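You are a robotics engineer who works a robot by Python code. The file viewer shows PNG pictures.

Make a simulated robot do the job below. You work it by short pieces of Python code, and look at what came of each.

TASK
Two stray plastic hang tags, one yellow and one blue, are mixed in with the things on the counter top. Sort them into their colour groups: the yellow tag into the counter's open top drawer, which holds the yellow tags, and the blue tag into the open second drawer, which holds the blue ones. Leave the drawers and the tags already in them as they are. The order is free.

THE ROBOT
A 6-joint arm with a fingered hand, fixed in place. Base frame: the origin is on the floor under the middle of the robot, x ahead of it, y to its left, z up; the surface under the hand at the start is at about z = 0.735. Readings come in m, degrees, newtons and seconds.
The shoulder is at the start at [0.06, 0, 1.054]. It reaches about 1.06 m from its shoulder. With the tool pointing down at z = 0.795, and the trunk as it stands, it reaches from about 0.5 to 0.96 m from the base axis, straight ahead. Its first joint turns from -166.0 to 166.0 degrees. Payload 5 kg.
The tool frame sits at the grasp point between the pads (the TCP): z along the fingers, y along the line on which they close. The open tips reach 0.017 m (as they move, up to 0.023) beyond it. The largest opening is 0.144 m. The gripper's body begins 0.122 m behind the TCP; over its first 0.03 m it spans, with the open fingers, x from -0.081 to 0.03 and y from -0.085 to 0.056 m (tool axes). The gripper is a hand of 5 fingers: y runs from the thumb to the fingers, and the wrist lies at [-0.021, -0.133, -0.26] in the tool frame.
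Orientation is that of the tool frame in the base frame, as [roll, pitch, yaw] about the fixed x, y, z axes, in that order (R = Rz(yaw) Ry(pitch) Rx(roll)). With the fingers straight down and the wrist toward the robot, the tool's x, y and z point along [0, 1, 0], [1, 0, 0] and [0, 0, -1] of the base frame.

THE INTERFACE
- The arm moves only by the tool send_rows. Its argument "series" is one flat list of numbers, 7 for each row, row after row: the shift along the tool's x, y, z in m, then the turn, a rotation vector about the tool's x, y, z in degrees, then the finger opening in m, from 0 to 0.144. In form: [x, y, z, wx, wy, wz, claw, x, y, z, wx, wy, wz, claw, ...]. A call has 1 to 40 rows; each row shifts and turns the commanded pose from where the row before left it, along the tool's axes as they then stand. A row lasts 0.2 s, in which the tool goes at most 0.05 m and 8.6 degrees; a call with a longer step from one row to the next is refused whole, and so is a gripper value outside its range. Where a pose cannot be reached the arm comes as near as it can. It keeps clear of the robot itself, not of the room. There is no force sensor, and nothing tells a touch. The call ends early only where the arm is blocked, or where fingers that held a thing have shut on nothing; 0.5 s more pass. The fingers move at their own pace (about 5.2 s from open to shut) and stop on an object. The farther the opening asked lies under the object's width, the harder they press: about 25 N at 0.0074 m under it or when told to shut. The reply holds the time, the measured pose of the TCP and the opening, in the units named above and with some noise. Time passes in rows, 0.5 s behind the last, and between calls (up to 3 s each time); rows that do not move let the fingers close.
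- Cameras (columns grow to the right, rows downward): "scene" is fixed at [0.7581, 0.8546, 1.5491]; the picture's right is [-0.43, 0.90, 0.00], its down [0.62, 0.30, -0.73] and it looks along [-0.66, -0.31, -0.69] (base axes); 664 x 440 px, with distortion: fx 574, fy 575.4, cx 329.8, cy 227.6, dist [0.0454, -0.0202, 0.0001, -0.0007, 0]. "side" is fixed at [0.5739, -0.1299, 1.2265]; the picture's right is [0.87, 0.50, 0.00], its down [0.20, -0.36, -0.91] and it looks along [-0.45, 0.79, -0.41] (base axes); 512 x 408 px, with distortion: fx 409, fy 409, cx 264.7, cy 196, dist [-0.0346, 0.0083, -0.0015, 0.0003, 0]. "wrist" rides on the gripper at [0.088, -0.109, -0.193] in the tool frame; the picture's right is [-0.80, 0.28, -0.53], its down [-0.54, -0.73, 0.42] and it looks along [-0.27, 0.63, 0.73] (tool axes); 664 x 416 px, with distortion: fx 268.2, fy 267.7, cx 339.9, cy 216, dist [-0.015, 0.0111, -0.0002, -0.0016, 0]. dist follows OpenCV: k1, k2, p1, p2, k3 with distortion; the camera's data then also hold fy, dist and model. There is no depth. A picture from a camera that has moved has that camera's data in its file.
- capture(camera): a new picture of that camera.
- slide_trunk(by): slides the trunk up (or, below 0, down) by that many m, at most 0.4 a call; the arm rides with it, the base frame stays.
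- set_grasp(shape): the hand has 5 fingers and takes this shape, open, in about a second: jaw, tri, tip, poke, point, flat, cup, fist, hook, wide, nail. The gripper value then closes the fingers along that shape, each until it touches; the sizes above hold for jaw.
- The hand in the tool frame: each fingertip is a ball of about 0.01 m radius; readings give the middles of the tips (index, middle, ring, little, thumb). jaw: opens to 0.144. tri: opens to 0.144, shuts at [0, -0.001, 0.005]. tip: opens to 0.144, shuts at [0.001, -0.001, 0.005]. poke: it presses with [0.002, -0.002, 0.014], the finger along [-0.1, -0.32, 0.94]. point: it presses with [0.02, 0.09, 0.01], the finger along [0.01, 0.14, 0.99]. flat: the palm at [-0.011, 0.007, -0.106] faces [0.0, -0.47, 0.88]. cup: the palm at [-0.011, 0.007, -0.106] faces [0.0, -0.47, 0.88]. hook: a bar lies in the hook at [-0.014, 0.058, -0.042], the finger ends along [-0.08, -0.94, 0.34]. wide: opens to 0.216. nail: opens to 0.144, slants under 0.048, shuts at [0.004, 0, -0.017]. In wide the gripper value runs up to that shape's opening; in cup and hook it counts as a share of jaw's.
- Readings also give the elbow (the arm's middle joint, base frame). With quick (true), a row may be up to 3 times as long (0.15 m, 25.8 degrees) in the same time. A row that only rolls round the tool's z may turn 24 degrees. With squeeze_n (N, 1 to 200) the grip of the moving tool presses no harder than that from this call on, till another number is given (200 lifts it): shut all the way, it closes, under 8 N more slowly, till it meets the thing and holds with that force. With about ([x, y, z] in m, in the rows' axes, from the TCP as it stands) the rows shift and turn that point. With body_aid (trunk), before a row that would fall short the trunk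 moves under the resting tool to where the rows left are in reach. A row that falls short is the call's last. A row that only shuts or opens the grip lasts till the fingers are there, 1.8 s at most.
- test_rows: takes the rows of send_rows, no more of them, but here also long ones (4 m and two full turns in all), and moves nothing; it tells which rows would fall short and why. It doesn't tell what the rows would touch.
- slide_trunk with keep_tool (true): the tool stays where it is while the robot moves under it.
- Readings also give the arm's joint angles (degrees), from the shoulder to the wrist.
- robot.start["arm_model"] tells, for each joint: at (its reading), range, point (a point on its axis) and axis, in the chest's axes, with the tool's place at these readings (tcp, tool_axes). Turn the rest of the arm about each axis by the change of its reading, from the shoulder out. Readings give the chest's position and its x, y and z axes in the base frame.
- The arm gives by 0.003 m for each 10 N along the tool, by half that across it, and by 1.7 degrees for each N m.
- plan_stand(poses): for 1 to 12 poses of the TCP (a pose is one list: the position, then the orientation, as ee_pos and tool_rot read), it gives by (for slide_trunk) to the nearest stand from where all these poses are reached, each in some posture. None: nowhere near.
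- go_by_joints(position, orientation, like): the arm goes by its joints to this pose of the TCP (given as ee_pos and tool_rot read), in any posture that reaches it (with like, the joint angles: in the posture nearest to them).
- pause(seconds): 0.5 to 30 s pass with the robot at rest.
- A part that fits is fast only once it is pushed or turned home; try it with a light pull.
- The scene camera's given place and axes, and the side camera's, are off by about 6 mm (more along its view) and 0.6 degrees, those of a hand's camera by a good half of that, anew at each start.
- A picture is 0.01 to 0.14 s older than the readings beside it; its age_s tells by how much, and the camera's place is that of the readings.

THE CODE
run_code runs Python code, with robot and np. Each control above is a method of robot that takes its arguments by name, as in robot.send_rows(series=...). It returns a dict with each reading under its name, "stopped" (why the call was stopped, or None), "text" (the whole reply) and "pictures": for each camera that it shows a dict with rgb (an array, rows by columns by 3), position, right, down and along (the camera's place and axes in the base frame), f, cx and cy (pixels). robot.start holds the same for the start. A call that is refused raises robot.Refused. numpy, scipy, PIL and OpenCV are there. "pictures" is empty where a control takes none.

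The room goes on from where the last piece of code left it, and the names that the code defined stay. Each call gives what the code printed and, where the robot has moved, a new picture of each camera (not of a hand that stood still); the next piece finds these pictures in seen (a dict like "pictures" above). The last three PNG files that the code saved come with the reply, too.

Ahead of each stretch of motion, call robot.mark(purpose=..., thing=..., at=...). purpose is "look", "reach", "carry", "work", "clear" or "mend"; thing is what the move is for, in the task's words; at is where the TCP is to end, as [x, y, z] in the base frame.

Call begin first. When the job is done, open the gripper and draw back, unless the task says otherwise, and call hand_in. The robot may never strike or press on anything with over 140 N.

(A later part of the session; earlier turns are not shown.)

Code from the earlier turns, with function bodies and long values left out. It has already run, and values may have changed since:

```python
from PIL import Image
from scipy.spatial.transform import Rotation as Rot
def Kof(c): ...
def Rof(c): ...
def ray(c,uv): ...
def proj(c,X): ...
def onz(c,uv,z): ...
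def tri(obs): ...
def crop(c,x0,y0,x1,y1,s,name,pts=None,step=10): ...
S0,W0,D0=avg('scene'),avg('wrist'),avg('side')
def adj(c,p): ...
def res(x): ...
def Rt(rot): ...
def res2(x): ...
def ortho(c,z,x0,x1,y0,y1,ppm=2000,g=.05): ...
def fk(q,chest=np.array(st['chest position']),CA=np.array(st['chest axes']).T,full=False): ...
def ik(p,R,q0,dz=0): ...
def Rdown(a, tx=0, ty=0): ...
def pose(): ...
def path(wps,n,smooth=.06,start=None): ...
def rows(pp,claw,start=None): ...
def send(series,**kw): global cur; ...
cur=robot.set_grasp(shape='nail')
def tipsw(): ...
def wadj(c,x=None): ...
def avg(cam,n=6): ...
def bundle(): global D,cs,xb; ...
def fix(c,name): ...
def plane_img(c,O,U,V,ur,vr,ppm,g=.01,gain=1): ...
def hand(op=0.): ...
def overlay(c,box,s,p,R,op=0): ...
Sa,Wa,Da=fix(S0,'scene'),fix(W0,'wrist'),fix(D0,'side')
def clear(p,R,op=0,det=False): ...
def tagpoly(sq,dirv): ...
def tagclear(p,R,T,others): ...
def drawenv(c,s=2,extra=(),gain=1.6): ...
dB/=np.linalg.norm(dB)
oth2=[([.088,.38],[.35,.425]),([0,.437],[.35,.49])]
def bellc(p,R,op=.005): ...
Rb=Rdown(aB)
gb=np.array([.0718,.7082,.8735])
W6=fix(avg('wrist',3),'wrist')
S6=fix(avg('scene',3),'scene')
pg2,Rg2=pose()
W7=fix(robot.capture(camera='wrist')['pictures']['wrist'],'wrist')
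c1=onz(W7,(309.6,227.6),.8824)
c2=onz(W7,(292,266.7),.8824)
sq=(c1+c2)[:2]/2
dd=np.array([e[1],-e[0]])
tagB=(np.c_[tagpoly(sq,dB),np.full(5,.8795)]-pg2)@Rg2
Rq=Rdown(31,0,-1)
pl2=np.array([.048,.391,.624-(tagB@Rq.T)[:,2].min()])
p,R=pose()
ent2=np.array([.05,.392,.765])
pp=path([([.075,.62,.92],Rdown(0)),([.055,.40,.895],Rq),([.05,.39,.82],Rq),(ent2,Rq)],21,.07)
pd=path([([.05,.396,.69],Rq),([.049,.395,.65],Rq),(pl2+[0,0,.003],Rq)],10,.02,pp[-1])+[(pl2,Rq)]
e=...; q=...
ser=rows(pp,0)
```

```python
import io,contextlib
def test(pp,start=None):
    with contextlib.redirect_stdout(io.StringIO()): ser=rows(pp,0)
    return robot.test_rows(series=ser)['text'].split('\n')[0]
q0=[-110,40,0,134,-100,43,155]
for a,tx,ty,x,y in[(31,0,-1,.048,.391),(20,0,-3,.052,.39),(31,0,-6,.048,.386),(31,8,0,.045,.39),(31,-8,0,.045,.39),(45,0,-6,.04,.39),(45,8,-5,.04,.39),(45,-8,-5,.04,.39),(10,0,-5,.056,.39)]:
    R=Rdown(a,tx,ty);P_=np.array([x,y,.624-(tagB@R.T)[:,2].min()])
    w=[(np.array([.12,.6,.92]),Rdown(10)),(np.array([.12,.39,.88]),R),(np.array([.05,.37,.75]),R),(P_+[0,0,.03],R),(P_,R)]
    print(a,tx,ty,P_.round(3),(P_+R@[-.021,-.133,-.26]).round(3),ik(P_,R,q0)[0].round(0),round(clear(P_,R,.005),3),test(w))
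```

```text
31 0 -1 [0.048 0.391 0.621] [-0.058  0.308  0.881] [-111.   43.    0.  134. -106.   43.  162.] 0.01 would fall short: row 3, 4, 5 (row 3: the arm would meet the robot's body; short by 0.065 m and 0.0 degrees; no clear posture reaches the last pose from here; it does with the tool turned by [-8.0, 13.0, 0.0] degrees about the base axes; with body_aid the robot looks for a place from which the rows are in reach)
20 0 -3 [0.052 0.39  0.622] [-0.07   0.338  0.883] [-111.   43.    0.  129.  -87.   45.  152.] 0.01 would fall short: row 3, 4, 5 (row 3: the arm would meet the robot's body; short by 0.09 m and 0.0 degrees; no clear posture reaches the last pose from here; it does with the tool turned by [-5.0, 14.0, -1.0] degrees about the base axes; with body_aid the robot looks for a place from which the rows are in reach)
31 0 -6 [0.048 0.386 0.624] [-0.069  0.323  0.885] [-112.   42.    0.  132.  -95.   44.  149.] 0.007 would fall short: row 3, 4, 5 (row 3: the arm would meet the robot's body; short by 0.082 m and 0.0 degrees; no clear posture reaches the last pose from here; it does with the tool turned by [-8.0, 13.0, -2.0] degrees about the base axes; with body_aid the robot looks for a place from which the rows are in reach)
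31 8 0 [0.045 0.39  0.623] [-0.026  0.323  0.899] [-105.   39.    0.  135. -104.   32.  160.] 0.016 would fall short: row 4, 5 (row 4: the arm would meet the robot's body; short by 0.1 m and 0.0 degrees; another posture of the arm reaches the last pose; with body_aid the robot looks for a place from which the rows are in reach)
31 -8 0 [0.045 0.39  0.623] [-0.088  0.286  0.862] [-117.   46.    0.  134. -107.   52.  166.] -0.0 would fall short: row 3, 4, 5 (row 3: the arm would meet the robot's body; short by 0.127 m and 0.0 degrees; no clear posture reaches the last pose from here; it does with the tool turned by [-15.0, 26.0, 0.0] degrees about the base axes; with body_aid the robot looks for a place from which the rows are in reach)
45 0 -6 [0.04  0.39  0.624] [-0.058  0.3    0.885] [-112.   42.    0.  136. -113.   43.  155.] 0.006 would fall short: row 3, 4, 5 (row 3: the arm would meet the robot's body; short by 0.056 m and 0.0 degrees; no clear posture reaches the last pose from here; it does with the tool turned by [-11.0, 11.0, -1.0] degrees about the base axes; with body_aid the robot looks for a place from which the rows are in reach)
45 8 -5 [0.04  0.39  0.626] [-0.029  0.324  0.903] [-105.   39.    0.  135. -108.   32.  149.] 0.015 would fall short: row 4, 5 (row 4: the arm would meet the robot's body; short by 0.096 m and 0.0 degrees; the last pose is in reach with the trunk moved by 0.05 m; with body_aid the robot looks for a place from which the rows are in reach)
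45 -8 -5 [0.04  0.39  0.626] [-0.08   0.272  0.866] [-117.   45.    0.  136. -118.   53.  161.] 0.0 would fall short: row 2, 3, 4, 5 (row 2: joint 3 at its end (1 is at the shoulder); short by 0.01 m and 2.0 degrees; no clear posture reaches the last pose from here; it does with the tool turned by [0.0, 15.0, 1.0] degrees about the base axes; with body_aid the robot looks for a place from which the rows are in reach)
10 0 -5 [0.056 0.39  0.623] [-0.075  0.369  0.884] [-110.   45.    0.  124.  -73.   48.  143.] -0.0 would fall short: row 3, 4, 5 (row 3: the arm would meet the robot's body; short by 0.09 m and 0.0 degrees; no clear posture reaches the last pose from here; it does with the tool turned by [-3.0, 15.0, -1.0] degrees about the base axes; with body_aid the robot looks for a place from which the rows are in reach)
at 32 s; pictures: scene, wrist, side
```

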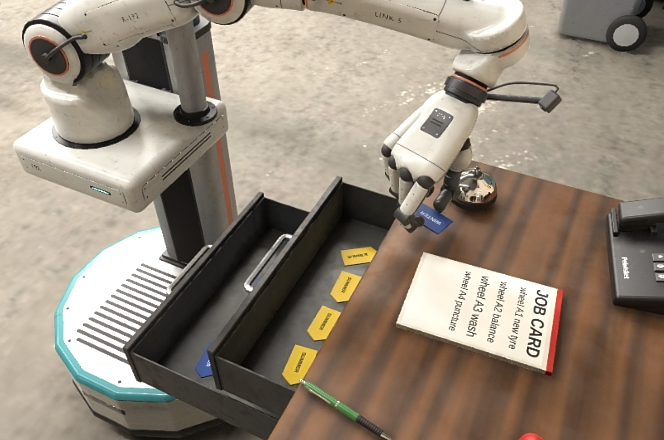

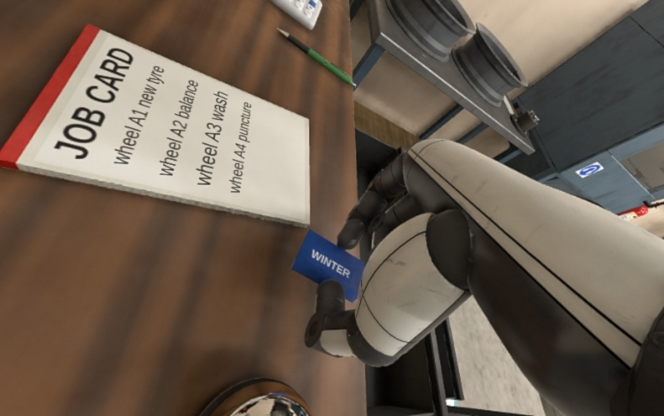

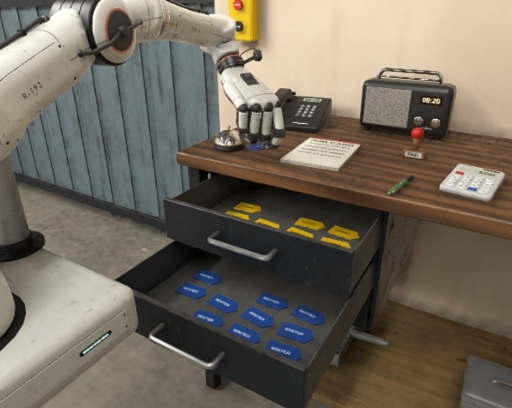

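```python
def q1of(p,R):
    w=p+R@np.array([-.021,-.133,-.26]);return -np.degrees(np.arctan2(w[1]-.001,w[0]-.06))
H0,lab0=hand(.005)
def handtags(p,R):
    X=p+H0[:,:3]@R.T;m=1
    for lo,hi in oth2:
        d=np.maximum(np.r_[lo,.62]-X,X-np.r_[hi,.627]);m=min(m,(np.linalg.norm(np.maximum(d,0),axis=1)-H0[:,3]).min())
    return m
out=[]
for a in (30,40,50,60):
 for tx in (9,12,15):
  for ty in (-5,0,4):
    R=Rdown(a,tx,ty);z=.6255-(tagB@R.T)[:,2].min();best=(-1,)
    for x in np.arange(.02,.06,.004):
      for y in np.arange(.375,.41,.003):
        p=np.array([x,y,z])
        if q1of(p,R)<-102: continue
        c=min(clear(p,R,.005),tagclear(p,R,tagB,oth2)+.007)
        if c>best[0]: best=(c,p)
    if best[0]<0: continue
    p=best[1];pc=1
    for h in np.arange(.02,.19,.02):
        pc=min(pc,max([clear(p+[dx,dy,h],R,.005) for dy in np.arange(-.04,.011,.005) for dx in(-.008,-.004,0,.005,.01) if q1of(p+[dx,dy,h],R)>-102]+[-1]))
    out.append((min(best[0],pc),a,tx,ty,p))
    print(a,tx,ty,round(best[0],4),p.round(3),'way',round(pc,4),'tags',round(handtags(p,R),4),ik(p,R,q0)[0].round(0))
```

```text
30 9 4 0.0092 [0.056 0.39  0.626] way 0.0105 tags 0.0013 [-102.   38.    0.  138. -116.   31.  172.]
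30 12 -5 0.0151 [0.056 0.381 0.629] way 0.0089 tags 0.0018 [-102.   38.    0.  133.  -87.   30.  139.]
30 12 0 0.0143 [0.048 0.387 0.626] way 0.0118 tags -0.0006 [-102.   38.    0.  135. -100.   27.  156.]
30 12 4 0.0114 [0.04  0.39  0.628] way 0.0119 tags 0.0014 [-102.   37.    0.  137. -111.   27.  169.]
30 15 -5 0.0176 [0.044 0.384 0.63 ] way 0.0086 tags 0.0007 [-101.   37.    0.  132.  -79.   27.  132.]
30 15 0 0.0144 [0.04  0.387 0.627] way 0.0122 tags -0.0019 [-101.   37.    0.  134.  -94.   24.  151.]
30 15 4 0.0123 [0.036 0.387 0.629] way 0.0111 tags 0.0003 [-100.   37.    0.  137. -108.   23.  167.]
40 9 0 0.0118 [0.052 0.384 0.625] way 0.0048 tags 0.0011 [-102.   38.    0.  138. -119.   30.  164.]
40 9 4 0.015 [0.044 0.387 0.626] way 0.0072 tags 0.0036 [-102.   38.    0.  140. -129.   31.  176.]
40 12 -5 0.0157 [0.048 0.384 0.629] way 0.0025 tags 0.0026 [-102.   37.    0.  134.  -98.   28.  142.]
40 12 0 0.0155 [0.04  0.384 0.626] way 0.0057 tags 0.0022 [-102.   37.    0.  137. -113.   26.  160.]
40 12 4 0.0149 [0.036 0.387 0.628] way 0.0087 tags 0.0051 [-101.   37.    0.  139. -126.   27.  174.]
40 15 -5 0.0182 [0.04  0.384 0.63 ] way 0.0054 tags 0.0034 [-101.   37.    0.  133.  -90.   25.  134.]
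40 15 0 0.0168 [0.036 0.384 0.627] way 0.0105 tags 0.0031 [-100.   37.    0.  136. -108.   22.  155.]
40 15 4 0.0156 [0.032 0.384 0.629] way 0.0115 tags 0.0063 [ -99.   36.    0.  138. -123.   22.  172.]
50 9 -5 0.0116 [0.052 0.39  0.628] way 0.0005 tags 0.0044 [-102.   38.    0.  136. -117.   30.  150.]
50 9 0 0.0125 [0.04  0.39  0.625] way 0.0053 tags 0.0018 [-101.   38.    0.  138. -130.   30.  166.]
50 9 4 0.0115 [0.028 0.39  0.626] way 0.0111 tags 0.0036 [-102.   38.    0.  140. -140.   31.  177.]
50 12 -5 0.0143 [0.04  0.39  0.629] way 0.0044 tags 0.0026 [-102.   37.    0.  135. -108.   26.  143.]
50 12 0 0.0139 [0.028 0.39  0.626] way 0.0089 tags -0.0001 [-102.   37.    0.  137. -124.   25.  162.]
50 12 4 0.0129 [0.024 0.39  0.628] way 0.0108 tags 0.0017 [-100.   37.    0.  139. -137.   26.  175.]
50 15 -5 0.0145 [0.032 0.39  0.63 ] way 0.0052 tags 0.0007 [-101.   37.    0.  133.  -99.   23.  135.]
50 15 0 0.014 [0.028 0.39  0.627] way 0.0094 tags -0.0019 [-100.   37.    0.  136. -118.   21.  156.]
50 15 4 0.0137 [0.024 0.39  0.629] way 0.0104 tags -0.0002 [ -98.   36.    0.  138. -134.   21.  173.]
60 9 -5 0.0115 [0.04  0.396 0.628] way 0.003 tags 0.0032 [-102.   38.    0.  137. -128.   29.  152.]
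60 9 0 0.0111 [0.024 0.396 0.625] way 0.0077 tags 0.0006 [-102.   38.    0.  138. -141.   29.  167.]
60 9 4 0.0111 [0.02  0.396 0.626] way 0.011 tags 0.0022 [-100.   38.    0.  140. -152.   31.  178.]
60 12 -5 0.0116 [0.032 0.396 0.629] way 0.0045 tags 0.002 [-102.   37.    0.  135. -120.   25.  146.]
60 12 0 0.0114 [0.02  0.396 0.626] way 0.0086 tags -0.0007 [-101.   37.    0.  137. -136.   24.  163.]
60 12 4 0.0109 [0.02  0.396 0.628] way 0.0082 tags 0.0009 [ -98.   37.    0.  139. -150.   25.  177.]
60 15 -5 0.011 [0.024 0.393 0.63 ] way 0.0032 tags 0.0007 [-101.   37.    0.  134. -111.   21.  138.]
60 15 0 0.0123 [0.02  0.393 0.627] way 0.0076 tags -0.002 [ -99.   37.    0.  136. -131.   20.  159.]
60 15 4 0.0115 [0.02  0.393 0.629] way 0.0076 tags -0.0005 [ -97.   36.    0.  138. -148.   20.  176.]
at 32 s; pictures: none, as the robot has not moved
```

```python
from scipy.optimize import minimize
end=np.array([.040,.3845,35,13,1.]);Rq=Rdown(*end[2:]);pl2=np.r_[end[:2],.6255-(tagB@Rq.T)[:,2].min()]
print(pl2,q1of(pl2,Rq),clear(pl2,Rq,.005,True),tagclear(pl2,Rq,tagB,oth2),handtags(pl2,Rq))
hs=np.array([0,.04,.08,.12,.17,.23]);sc=np.array([.01,.01,8,4,4])
def way(v): return np.vstack([end,end+v.reshape(-1,5)*sc])
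def cost(v):
    Wp=way(v);c=0
    for h in np.arange(.01,.23,.015):
        w=[np.interp(h,hs,Wp[:,k]) for k in range(5)];R=Rdown(*w[2:]);p=np.r_[w[:2],pl2[2]+h]
        c+=(max(0,.022-clear(p,R,.005))/.003)**2+max(0,-100.8-q1of(p,R))**2*8
    Z=(Wp-end)/sc
    return c+3*(np.diff(Z,axis=0)**2).sum()+6*(np.diff(Z,2,axis=0)**2).sum()
o=minimize(cost,np.zeros(25),method='L-BFGS-B');Wp=way(o.x);print(Wp.round(3))
wl=[(np.r_[w[:2],pl2[2]+h],Rdown(*w[2:])) for w,h in zip(Wp,hs)]
pp=path([([.075,.62,.92],Rdown(-2,2,0)),([.056,.41,.895],wl[5][1]),wl[5],wl[4]],20,.07)
pd=path([wl[3],wl[2],wl[1],(pl2+[0,0,.003],Rq)],13,.02,pp[-1])+[(pl2,Rq)]
q=cur['joint angles']
for a,b in pp+pd:
    q,e=ik(a,b,q);print(a.round(3),q.round(1),round(e,4),clear(a,b,0,True))
print(test(pp+pd))
```

```text
[0.04       0.3845     0.62667985] -101.1941927722629 {'d2front': (0.016, 'little1.0'), 'd2left': (0.019, 'thumb1.0')} 0.009986094971905723 0.00014976828036990242
[[ 0.04   0.384 35.    13.     1.   ]
 [ 0.042  0.382 31.792 13.771  2.44 ]
 [ 0.043  0.375 26.842 13.826  4.622]
 [ 0.044  0.371 24.492 14.112  5.677]
 [ 0.045  0.368 23.057 14.345  6.2  ]
 [ 0.045  0.366 21.949 14.479  6.491]]
[0.075 0.703 0.91 ] [-99.3  59.7   0.   39.9 -74.8 122.3  76.6] 0.0 {}
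[0.075 0.693 0.911] [-99.5  55.3   0.   47.5 -71.6 116.5  80.1] 0.0 {}
[0.075 0.678 0.913] [-99.7  49.6   0.   57.  -68.3 109.4  83.5] 0.0 {}
[0.075 0.658 0.915] [-100.    43.6    0.    66.7  -65.5  102.1   86. ] 0.0 {}
[0.075 0.637 0.917] [-100.2   37.8    0.    75.9  -63.2   95.2   87.8] 0.0 {}
[0.074 0.614 0.918] [-100.3   32.3    0.    84.4  -61.    88.8   89.2] 0.0 {}
[0.072 0.59  0.916] [-100.3   27.2    0.    92.2  -58.9   82.8   90.6] 0.0 {}
[0.07  0.565 0.913] [-100.2   22.2    0.    99.5  -56.7   77.2   91.7] 0.0 {}
[0.068 0.539 0.91 ] [-100.1   17.5    0.   106.4  -54.7   72.    92.3] 0.0 {}
[0.065 0.514 0.907] [-99.8  12.9   0.  112.8 -52.8  67.1  92.5] 0.0 {}
[0.063 0.489 0.904] [-99.5   8.4   0.  118.8 -50.9  62.5  92.1] 0.0 {}
[0.061 0.463 0.901] [-99.1   3.9   0.  124.6 -48.9  58.2  91.2] 0.0 {}
[0.058 0.438 0.897] [-98.6  -0.4   0.  130.  -46.9  54.2  90. ] 0.0 {}
[0.055 0.414 0.89 ] [-98.5  -4.1   0.  135.  -45.5  50.8  89.7] 0.0 {}
[0.051 0.392 0.876] [-99.1  -6.1   0.  139.5 -45.5  47.7  91.9] 0.0 {}
[0.047 0.377 0.856] [-100.1   -5.9    0.   142.9  -46.9   44.4   96.5] 0.0 {}
[0.045 0.37  0.834] [-100.6   -3.6    0.   144.8  -49.3   40.6  102. ] 0.0 {}
[0.045 0.368 0.814] [-100.8   -0.6    0.   145.5  -52.1   37.2  107.2] 0.0 {}
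[0.045 0.368 0.801] [-100.8    1.7    0.   145.8  -54.4   35.1  110.9] 0.0 {}
[0.045 0.368 0.797] [-100.8    2.5    0.   145.8  -55.3   34.4  112.2] 0.0 {}
[0.044 0.368 0.793] [-100.8    3.2    0.   145.8  -56.1   33.8  113.4] 0.0 {}
[0.044 0.369 0.782] [-100.8    5.3    0.   145.8  -58.7   32.2  116.8] 0.0 {}
[0.044 0.37  0.766] [-100.8    8.4    0.   145.6  -62.8   30.1  122.1] 0.0 {}
[0.044 0.371 0.749] [-100.8   11.8    0.   145.3  -67.9   28.2  128.1] 0.0 {'h1': (0.029, 'index2.0')}
[0.044 0.372 0.733] [-100.8   15.2    0.   144.7  -73.3   26.8  133.7] 0.0 {'h1': (0.027, 'index2.2')}
[0.043 0.374 0.717] [-100.8   18.6    0.   143.8  -78.9   25.7  139.2] 0.0 {'h1': (0.024, 'index2.4')}
[0.043 0.376 0.701] [-100.8   21.8    0.   142.8  -84.2   25.   143.7] 0.0 {'h1': (0.02, 'index2.8'), 'd2front': (0.023, 'thumb1.0')}
[0.043 0.378 0.687] [-100.6   24.9    0.   141.6  -88.7   24.5  146.7] 0.0 {'h1': (0.015, 'index3.0'), 'd2front': (0.02, 'little2.0'), 'd2left': (0.025, 'thumb1.0')}
[0.042 0.381 0.673] [-100.5   27.9    0.   140.2  -93.2   24.2  149.5] 0.0 {'h1': (0.012, 'index3.0'), 'd2front': (0.015, 'little1.0'), 'd2left': (0.024, 'thumb1.0')}
[0.041 0.383 0.658] [-100.6   30.9    0.   139.   -98.    24.3  152.9] 0.0 {'h1': (0.018, 'index3.0'), 'd2front': (0.011, 'little1.0'), 'd2left': (0.024, 'thumb1.0')}
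[0.041 0.384 0.644] [-100.9   33.8    0.   137.8 -102.8   24.7  156.5] 0.0 {'h1': (0.025, 'index3.2'), 'd2front': (0.013, 'little1.0'), 'd2left': (0.023, 'thumb1.0')}
[0.04  0.384 0.633] [-101.1   35.8    0.   137.  -105.9   25.2  158.7] 0.0 {'d2front': (0.015, 'little1.0'), 'd2left': (0.023, 'thumb1.0')}
[0.04  0.384 0.63 ] [-101.2   36.6    0.   136.7 -107.    25.3  159.5] 0.0 {'d2front': (0.016, 'little1.0'), 'd2left': (0.023, 'thumb1.0')}
[0.04  0.384 0.627] [-101.2   37.2    0.   136.5 -107.9   25.4  160.4] 0.0 {'d2front': (0.016, 'little1.0'), 'd2left': (0.023, 'thumb1.0')}
every row is in reach
at 32 s; pictures: scene, wrist, side
```

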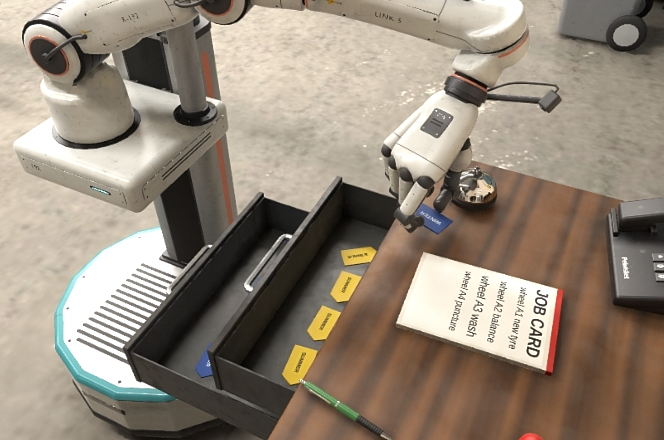

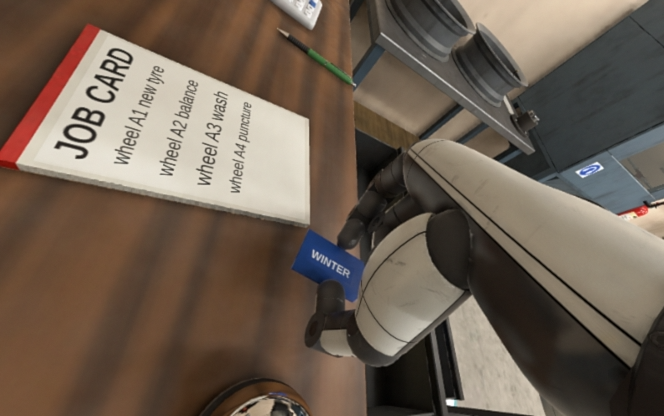

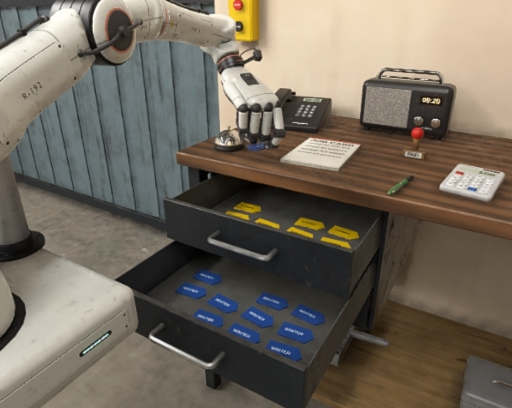

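```python
Wp=np.array([[.037,.3845,37,13.5,1.5],[.040,.382,32,14,2],[.043,.376,26,14,2.5],[.045,.375,23,14,2.5],[.046,.378,21,14,2],[.047,.388,20,14,2]])
Rq=Rdown(*Wp[0,2:]);pl2=np.r_[Wp[0,:2],.6255-(tagB@Rq.T)[:,2].min()]
print(pl2,q1of(pl2,Rq),clear(pl2,Rq,.005,True),tagclear(pl2,Rq,tagB,oth2),handtags(pl2,Rq))
wl=[(np.r_[w[:2],pl2[2]+h],Rdown(*w[2:])) for w,h in zip(Wp,hs)]
pp=path([([.075,.62,.92],Rdown(-2,2,0)),([.056,.42,.895],wl[5][1]),wl[5],wl[4],wl[3]],22,.07)
pd=path([wl[2],wl[1],(pl2+[0,0,.003],Rq)],11,.02,pp[-1])+[(pl2,Rq)]
q=cur['joint angles'];Q=[]
for a,b in pp+pd:
    q,e=ik(a,b,q);Q.append(q)
print(np.min(Q,0).round(1),np.max(Q,0).round(1),[round(clear(a,b),3) for a,b in pp+pd])
t=test(pp+pd);print(t)
if t.startswith('every') and min(clear(a,b) for a,b in pp)>.018:
    robot.mark(purpose='carry',thing='blue tag',at=[float(x) for x in pl2])
    send(rows(pp,0));print(pp[-1][0],Rot.from_matrix(pp[-1][1]).as_euler('xyz',degrees=True))
    W9=fix(avg('wrist',4),'wrist');p,R=pose()
    Image.fromarray(drawenv(W9,2,[pl2+tagB@Rq.T,p+tagB@R.T])).save('a.png')
    Image.fromarray(np.hstack([plane_img(c,[0,0,.627],[1,0,0],[0,1,0],(-.08,.18),(.29,.56),2500,g=.02,gain=1.8) for c in (W9,Da)])).save('b.png')
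```

```text
[0.037      0.3845     0.62706251] -100.83001910253289 {'d2front': (0.017, 'little1.0'), 'd2left': (0.017, 'thumb1.0')} 0.010130768783486899 0.001978775877428245
[-101.3   -0.7    0.    39.5 -111.3   23.9   76.5] [-99.3  59.9   0.  142.1 -46.3 122.6 162.3] [np.float64(0.036), np.float64(0.037), np.float64(0.039), np.float64(0.041), np.float64(0.043), np.float64(0.05), np.float64(0.061), np.float64(0.077), np.float64(0.093), np.float64(0.082), np.float64(0.075), np.float64(0.071), np.float64(0.07), np.float64(0.07), np.float64(0.071), np.float64(0.067), np.float64(0.05), np.float64(0.038), np.float64(0.03), np.float64(0.024), np.float64(0.023), np.float64(0.023), np.float64(0.023), np.float64(0.021), np.float64(0.02), np.float64(0.017), np.float64(0.014), np.float64(0.01), np.float64(0.012), np.float64(0.013), np.float64(0.015), np.float64(0.016), np.float64(0.017), np.float64(0.017)]
every row is in reach
rows 22 max step 0.0269 4.09
time_s: 36.3
ee_pos: [0.0414, 0.3726, 0.7458]
tool_rot: [-165.6, -2.6, 112.2]
opening: 0.0317
shape: nail
fingertips: [[0.0028, 0.0261, -0.0165], [-0.0127, -0.0038, -0.0816], [-0.0348, -0.0078, -0.0898], [-0.0519, -0.0084, -0.0981], [0.0028, -0.0293, -0.0169]]
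joint angles: [-101.6, 13.1, 0.0, 142.6, -61.2, 31.9, 120.1]
elbow: [0.0361, 0.1211, 1.3898]
joints allow a turn about the tool's z of: [170.0, -10.0]
trunk travel left (down, up): [-0.463, 0.127]
chest position: [-0.0008, 0.0028, 1.0534]
chest axes: [[1.0, 0.0, 0.0005], [0.0, 1.0, -0.0015], [-0.0005, 0.0015, 1.0]]
[0.045      0.375      0.74706251] [-165.9871877    -2.42569424  112.39483365]
at 36 s; pictures: scene, wrist, side, a.png, b.png
```

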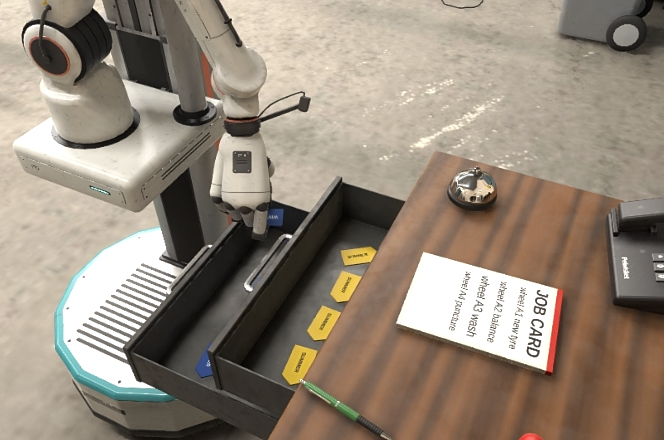

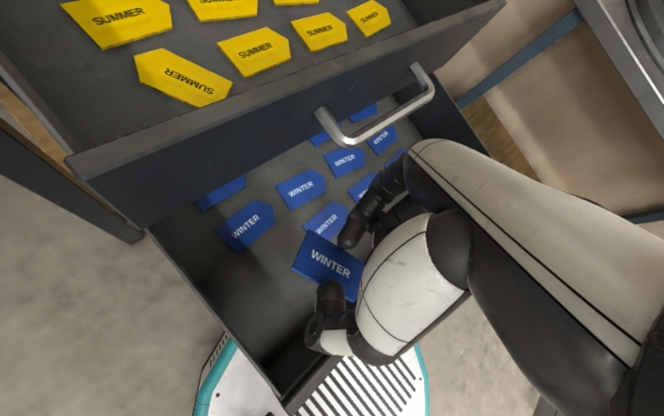

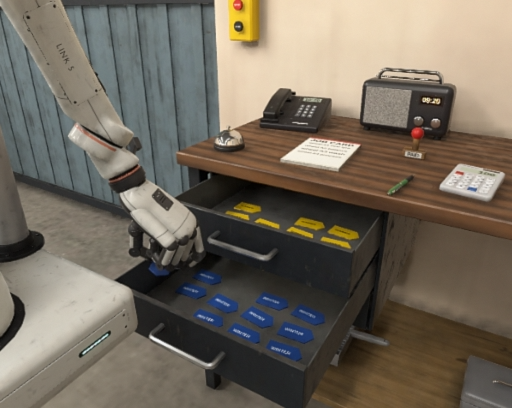

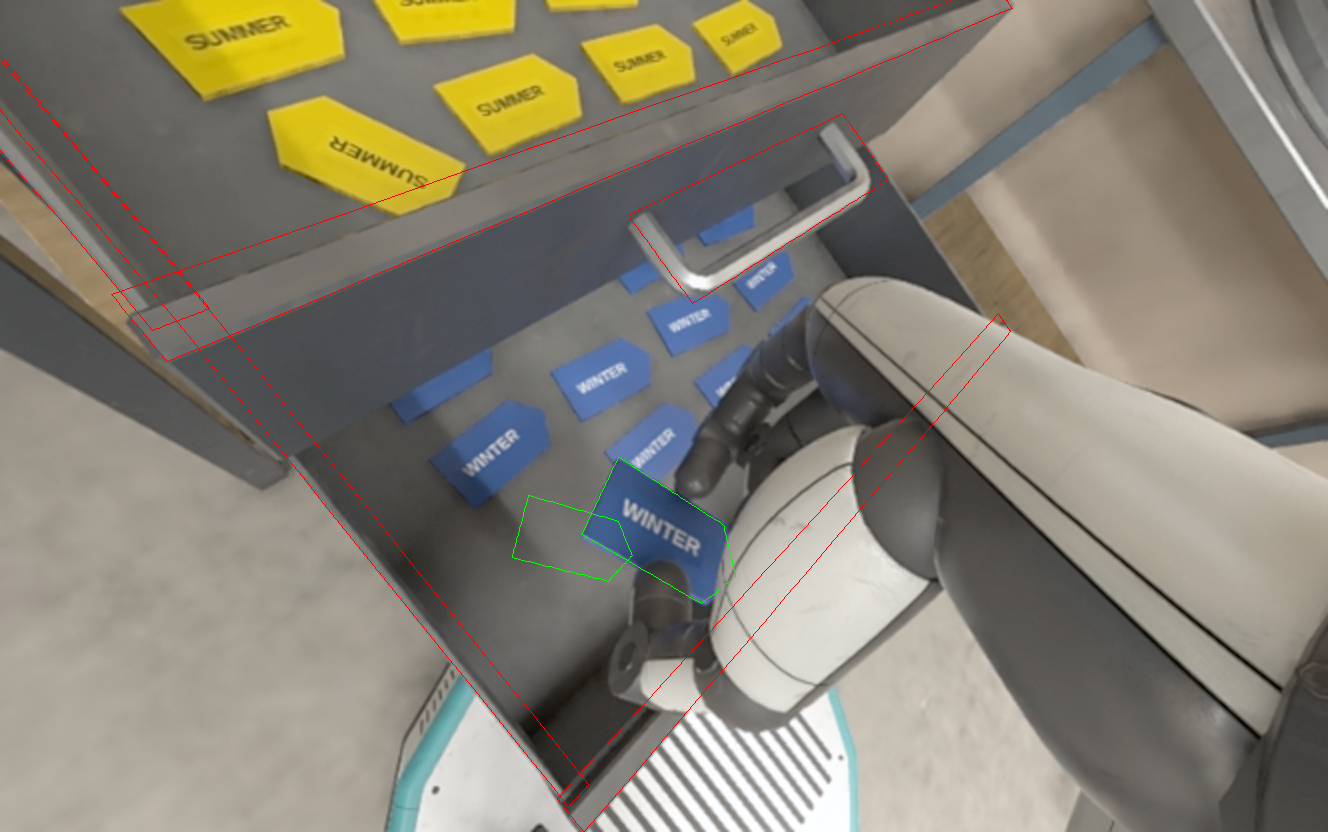

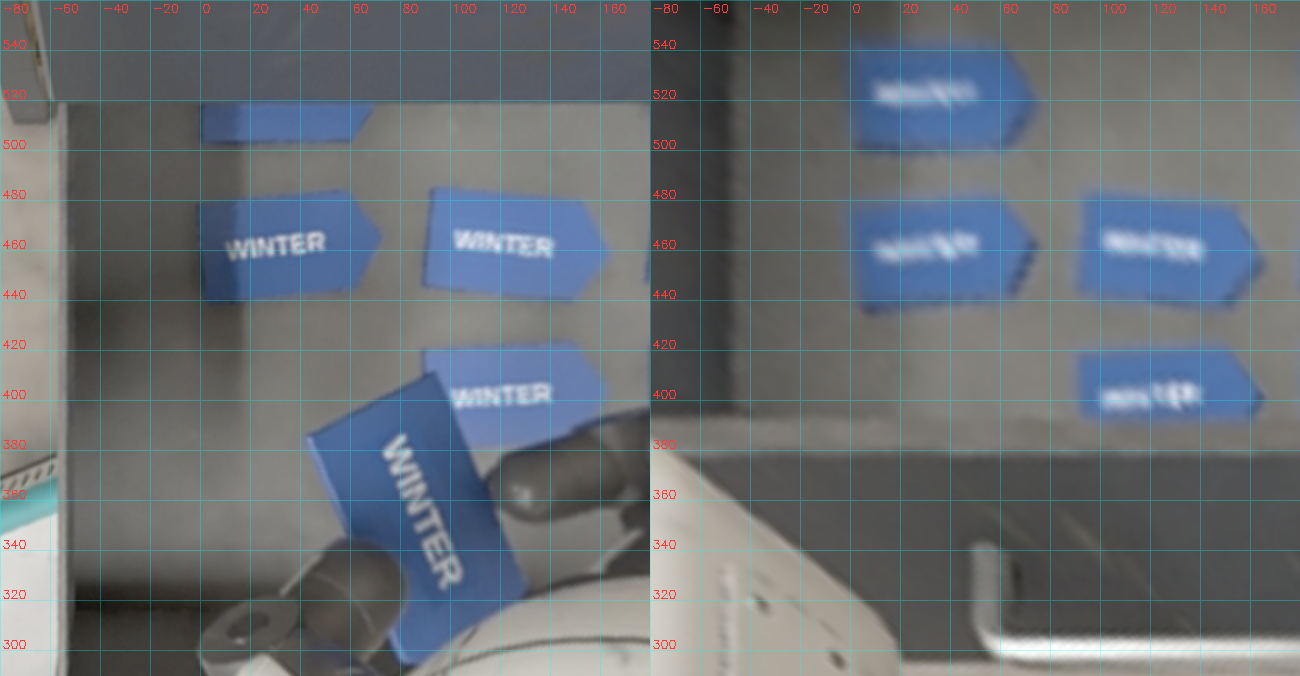

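```python
pl2=np.array([.0375,.3855,.6265])
pd=path([(wl[2][0]+[0,.001,0],wl[2][1]),(wl[1][0]+[0,.001,0],wl[1][1]),(pl2+[0,0,.003],Rq)],11,.02)+[(pl2,Rq)]
t=test(pd);print(t,[round(float(clear(a,b)),3) for a,b in pd])
if t.startswith('every'):
    robot.mark(purpose='carry',thing='blue tag',at=[float(x) for x in pl2])
    send(rows(pd,0));p,R=pose();print((p+tagB@R.T).round(4),clear(p,R,.005,True),handtags(p,R))
    W9=fix(avg('wrist',4),'wrist')
    Image.fromarray(plane_img(W9,[0,0,.627],[1,0,0],[0,1,0],(-.08,.18),(.29,.56),3000,g=.02,gain=1.8)).save('b.png')
```

```text
every row is in reach [0.025, 0.023, 0.02, 0.016, 0.012, 0.009, 0.011, 0.014, 0.016, 0.017, 0.018, 0.018]
rows 12 max step 0.0138 1.87
time_s: 39.2
ee_pos: [0.0374, 0.3864, 0.627]
tool_rot: [-166.6, -1.2, 126.2]
opening: 0.0317
shape: nail
fingertips: [[0.0028, 0.0261, -0.0165], [-0.0127, -0.0038, -0.0816], [-0.0348, -0.0078, -0.0898], [-0.0519, -0.0084, -0.0981], [0.0028, -0.0293, -0.0169]]
joint angles: [-100.8, 36.5, 0.0, 137.0, -110.1, 24.7, 161.2]
elbow: [0.0139, 0.2375, 1.3178]
joints allow a turn about the tool's z of: [180.0, -10.0]
trunk travel left (down, up): [-0.463, 0.127]
chest position: [-0.0008, 0.0031, 1.0533]
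chest axes: [[1.0, 0.0, 0.0006], [0.0, 1.0, -0.0017], [-0.0006, 0.0017, 1.0]]
[[0.0326 0.4288 0.6266]
 [0.0682 0.3799 0.6256]
 [0.0603 0.3573 0.6302]
 [0.0364 0.3566 0.6352]
 [0.0008 0.4055 0.6362]] {'d2front': (0.019, 'little1.0'), 'd2left': (0.017, 'thumb1.0')} 0.0016345967722989473
at 39 s; pictures: scene, wrist, side, b.png
```

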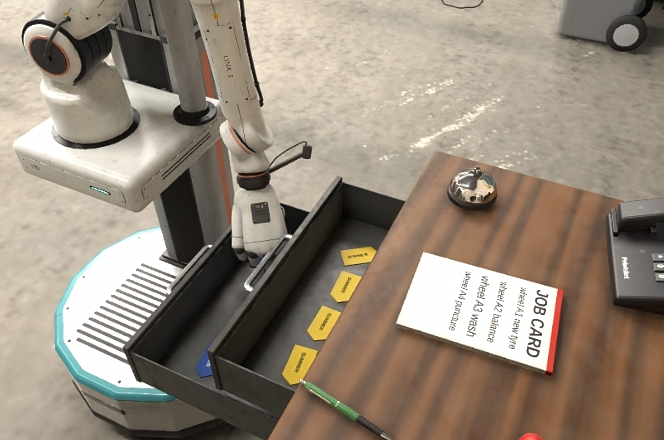

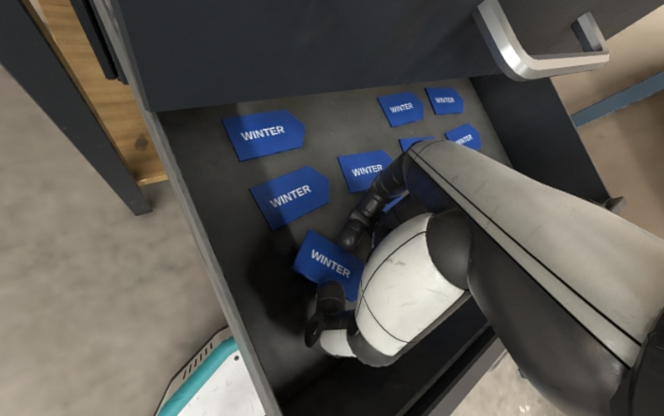

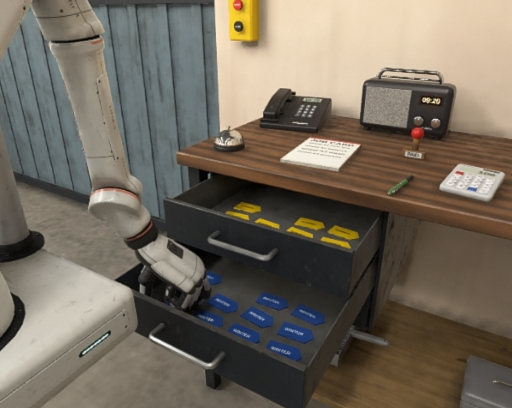

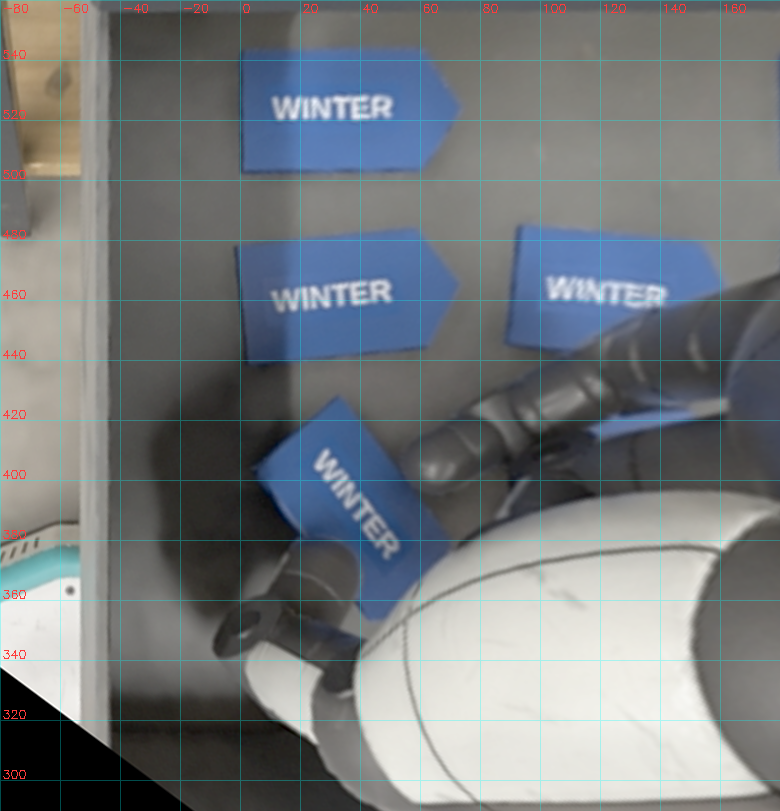

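```python
p,R=pose()
fin=np.array([.17,.47,1.03])
pu=path([(p+[0,0,.012],R),(wl[1][0]+[0,.001,0],wl[1][1]),(wl[2][0]+[0,.001,0],wl[2][1]),wl[3],wl[4]],12,.02)
t=test(pu);print(t,[round(float(clear(a,b,.005)),3) for a,b in pu])
if t.startswith('every'):
    robot.mark(purpose='clear',thing='blue tag',at=[float(x) for x in fin])
    send([0,0,0,0,0,0,.042]+rows(pu,.042))
    W10=fix(avg('wrist',4),'wrist')
    Image.fromarray(plane_img(W10,[0,0,.627],[1,0,0],[0,1,0],(-.08,.18),(.29,.56),3000,g=.02,gain=1.8)).save('b.png')
```

```text
every row is in reach [0.017, 0.017, 0.014, 0.009, 0.012, 0.016, 0.019, 0.021, 0.022, 0.027, 0.033, 0.035]
rows 12 max step 0.0186 2.5
time_s: 43.0
ee_pos: [0.0458, 0.3775, 0.7973]
tool_rot: [-166.1, -2.0, 111.1]
opening: 0.0413
shape: nail
fingertips: [[0.0022, 0.0314, -0.0164], [-0.0125, -0.005, -0.0663], [-0.0356, -0.0102, -0.0789], [-0.0506, -0.0117, -0.0878], [0.0025, -0.0333, -0.0176]]
joint angles: [-101.1, 5.1, 0.0, 141.4, -52.3, 40.3, 105.3]
elbow: [0.0434, 0.0728, 1.4026]
joints allow a turn about the tool's z of: [170.0, -10.0]
trunk travel left (down, up): [-0.463, 0.127]
chest position: [-0.0007, 0.0027, 1.0533]
chest axes: [[1.0, 0.0, 0.0005], [0.0, 1.0, -0.0013], [-0.0005, 0.0013, 1.0]]
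at 43 s; pictures: scene, wrist, side, b.png
```

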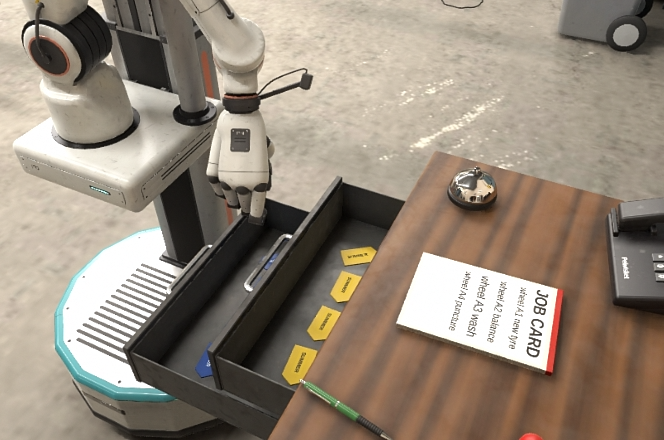

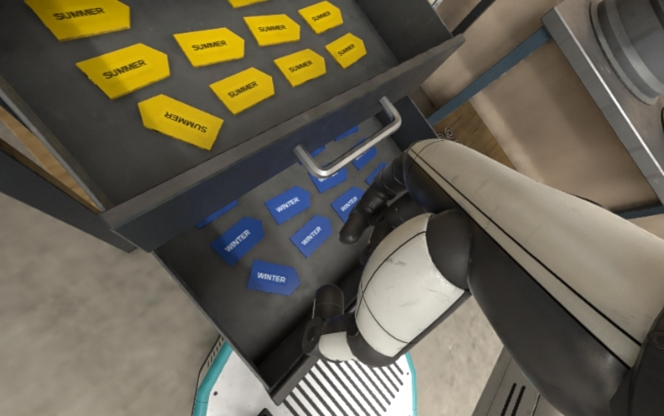

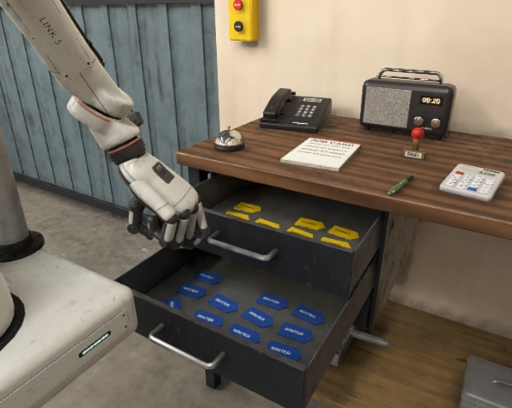

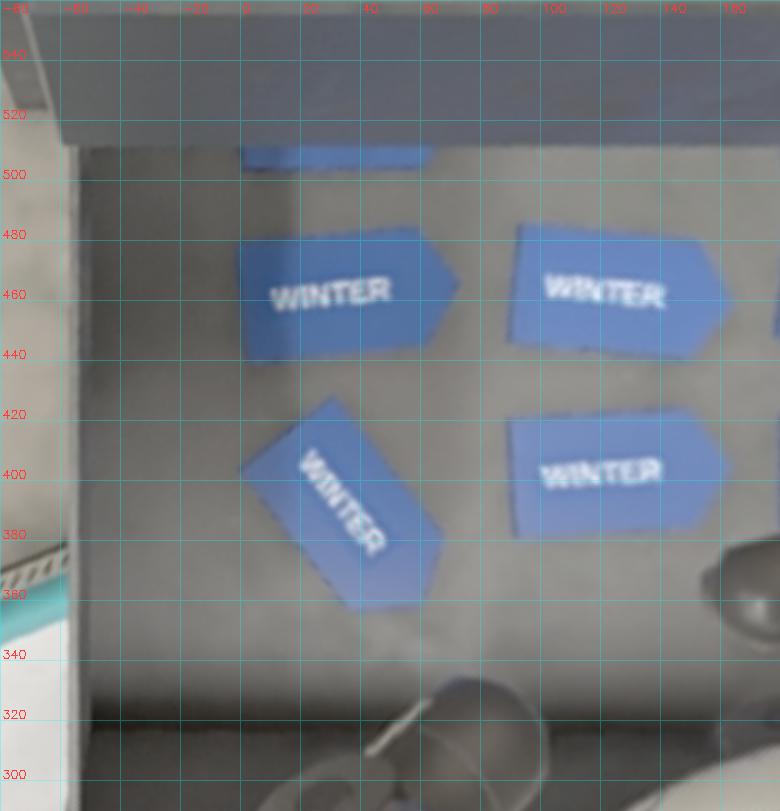

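```python
fin=np.array([.15,.46,1.02])
pf=path([([.07,.39,.88],Rdown(18,11,1)),(fin,Rdown(8,3,0))],16,.08)
t=test(pf);print(t,[round(float(clear(a,b,.03)),3) for a,b in pf])
if t.startswith('every'):
    robot.mark(purpose='clear',thing='blue tag',at=[float(x) for x in fin])
    send(rows(pf,.14))
    Se,De=avg('scene',4),avg('side',4)
    def dif(a,b):
        a=a['rgb'].astype(float);b=b['rgb'].astype(float);b*=np.median(a/(b+1));return np.clip(np.abs(a-b)*3,0,255).astype(np.uint8)
    Image.fromarray(np.hstack([dif(S0,Se),np.pad(dif(D0,De),((0,32),(0,0),(0,0)))])).save('a.png')
```

```text
every row is in reach [0.025, 0.029, 0.039, 0.054, 0.07, 0.078, 0.088, 0.099, 0.111, 0.124, 0.138, 0.152, 0.167, 0.18, 0.189, 0.192]
rows 16 max step 0.02 1.44
time_s: 46.7
ee_pos: [0.1545, 0.461, 1.0202]
tool_rot: [-176.5, -0.1, 97.8]
opening: 0.1317
shape: nail
fingertips: [[-0.0005, 0.079, 0.0042], [-0.0125, -0.005, -0.0663], [-0.0356, -0.0102, -0.0789], [-0.0506, -0.0117, -0.0878], [-0.0006, -0.0805, 0.0047]]
joint angles: [-92.7, -1.9, 0.0, 114.2, -59.4, 81.2, 75.7]
elbow: [0.0583, 0.0278, 1.409]
joints allow a turn about the tool's z of: [160.0, -60.0]
trunk travel left (down, up): [-0.463, 0.127]
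chest position: [-0.0006, 0.0028, 1.0533]
chest axes: [[1.0, 0.0, 0.0004], [0.0, 1.0, -0.0015], [-0.0004, 0.0015, 1.0]]
at 49 s; pictures: scene, wrist, side, a.png
```

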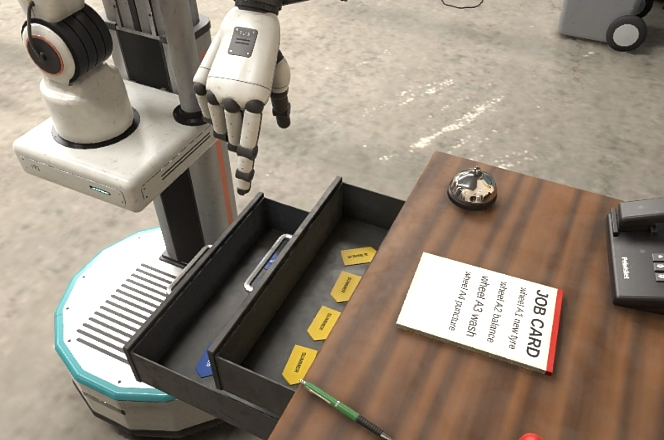

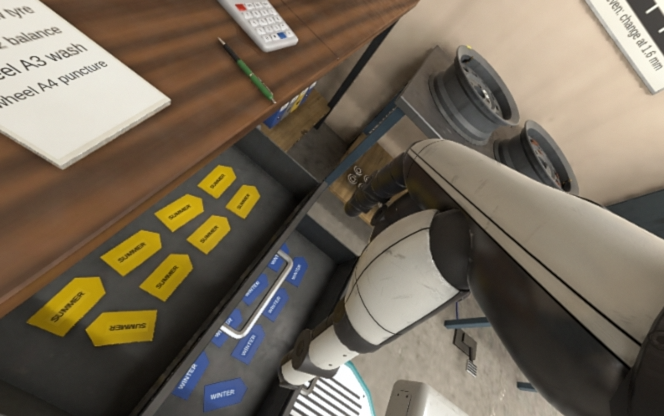

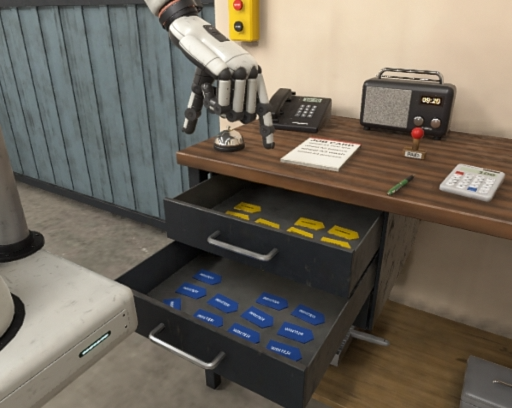

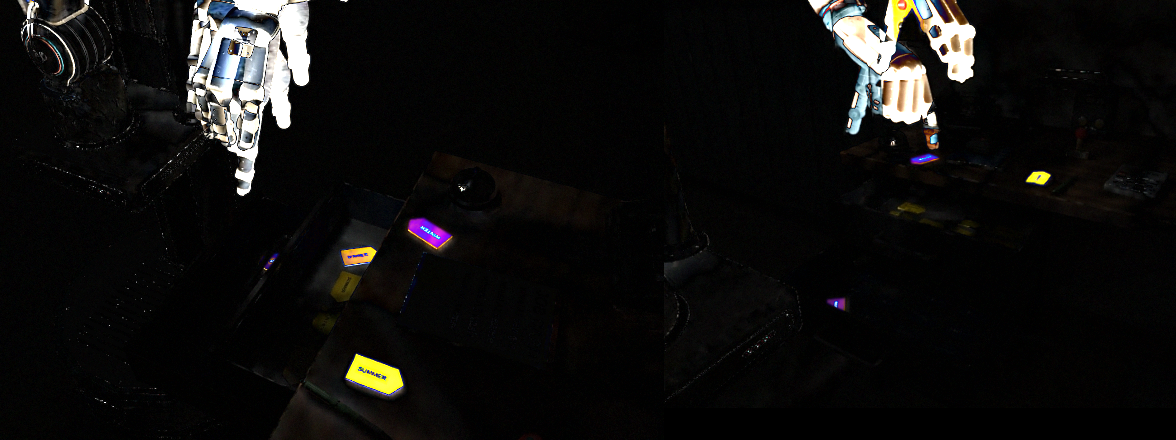

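Request:
hand_in()

```text
Handed in.
```

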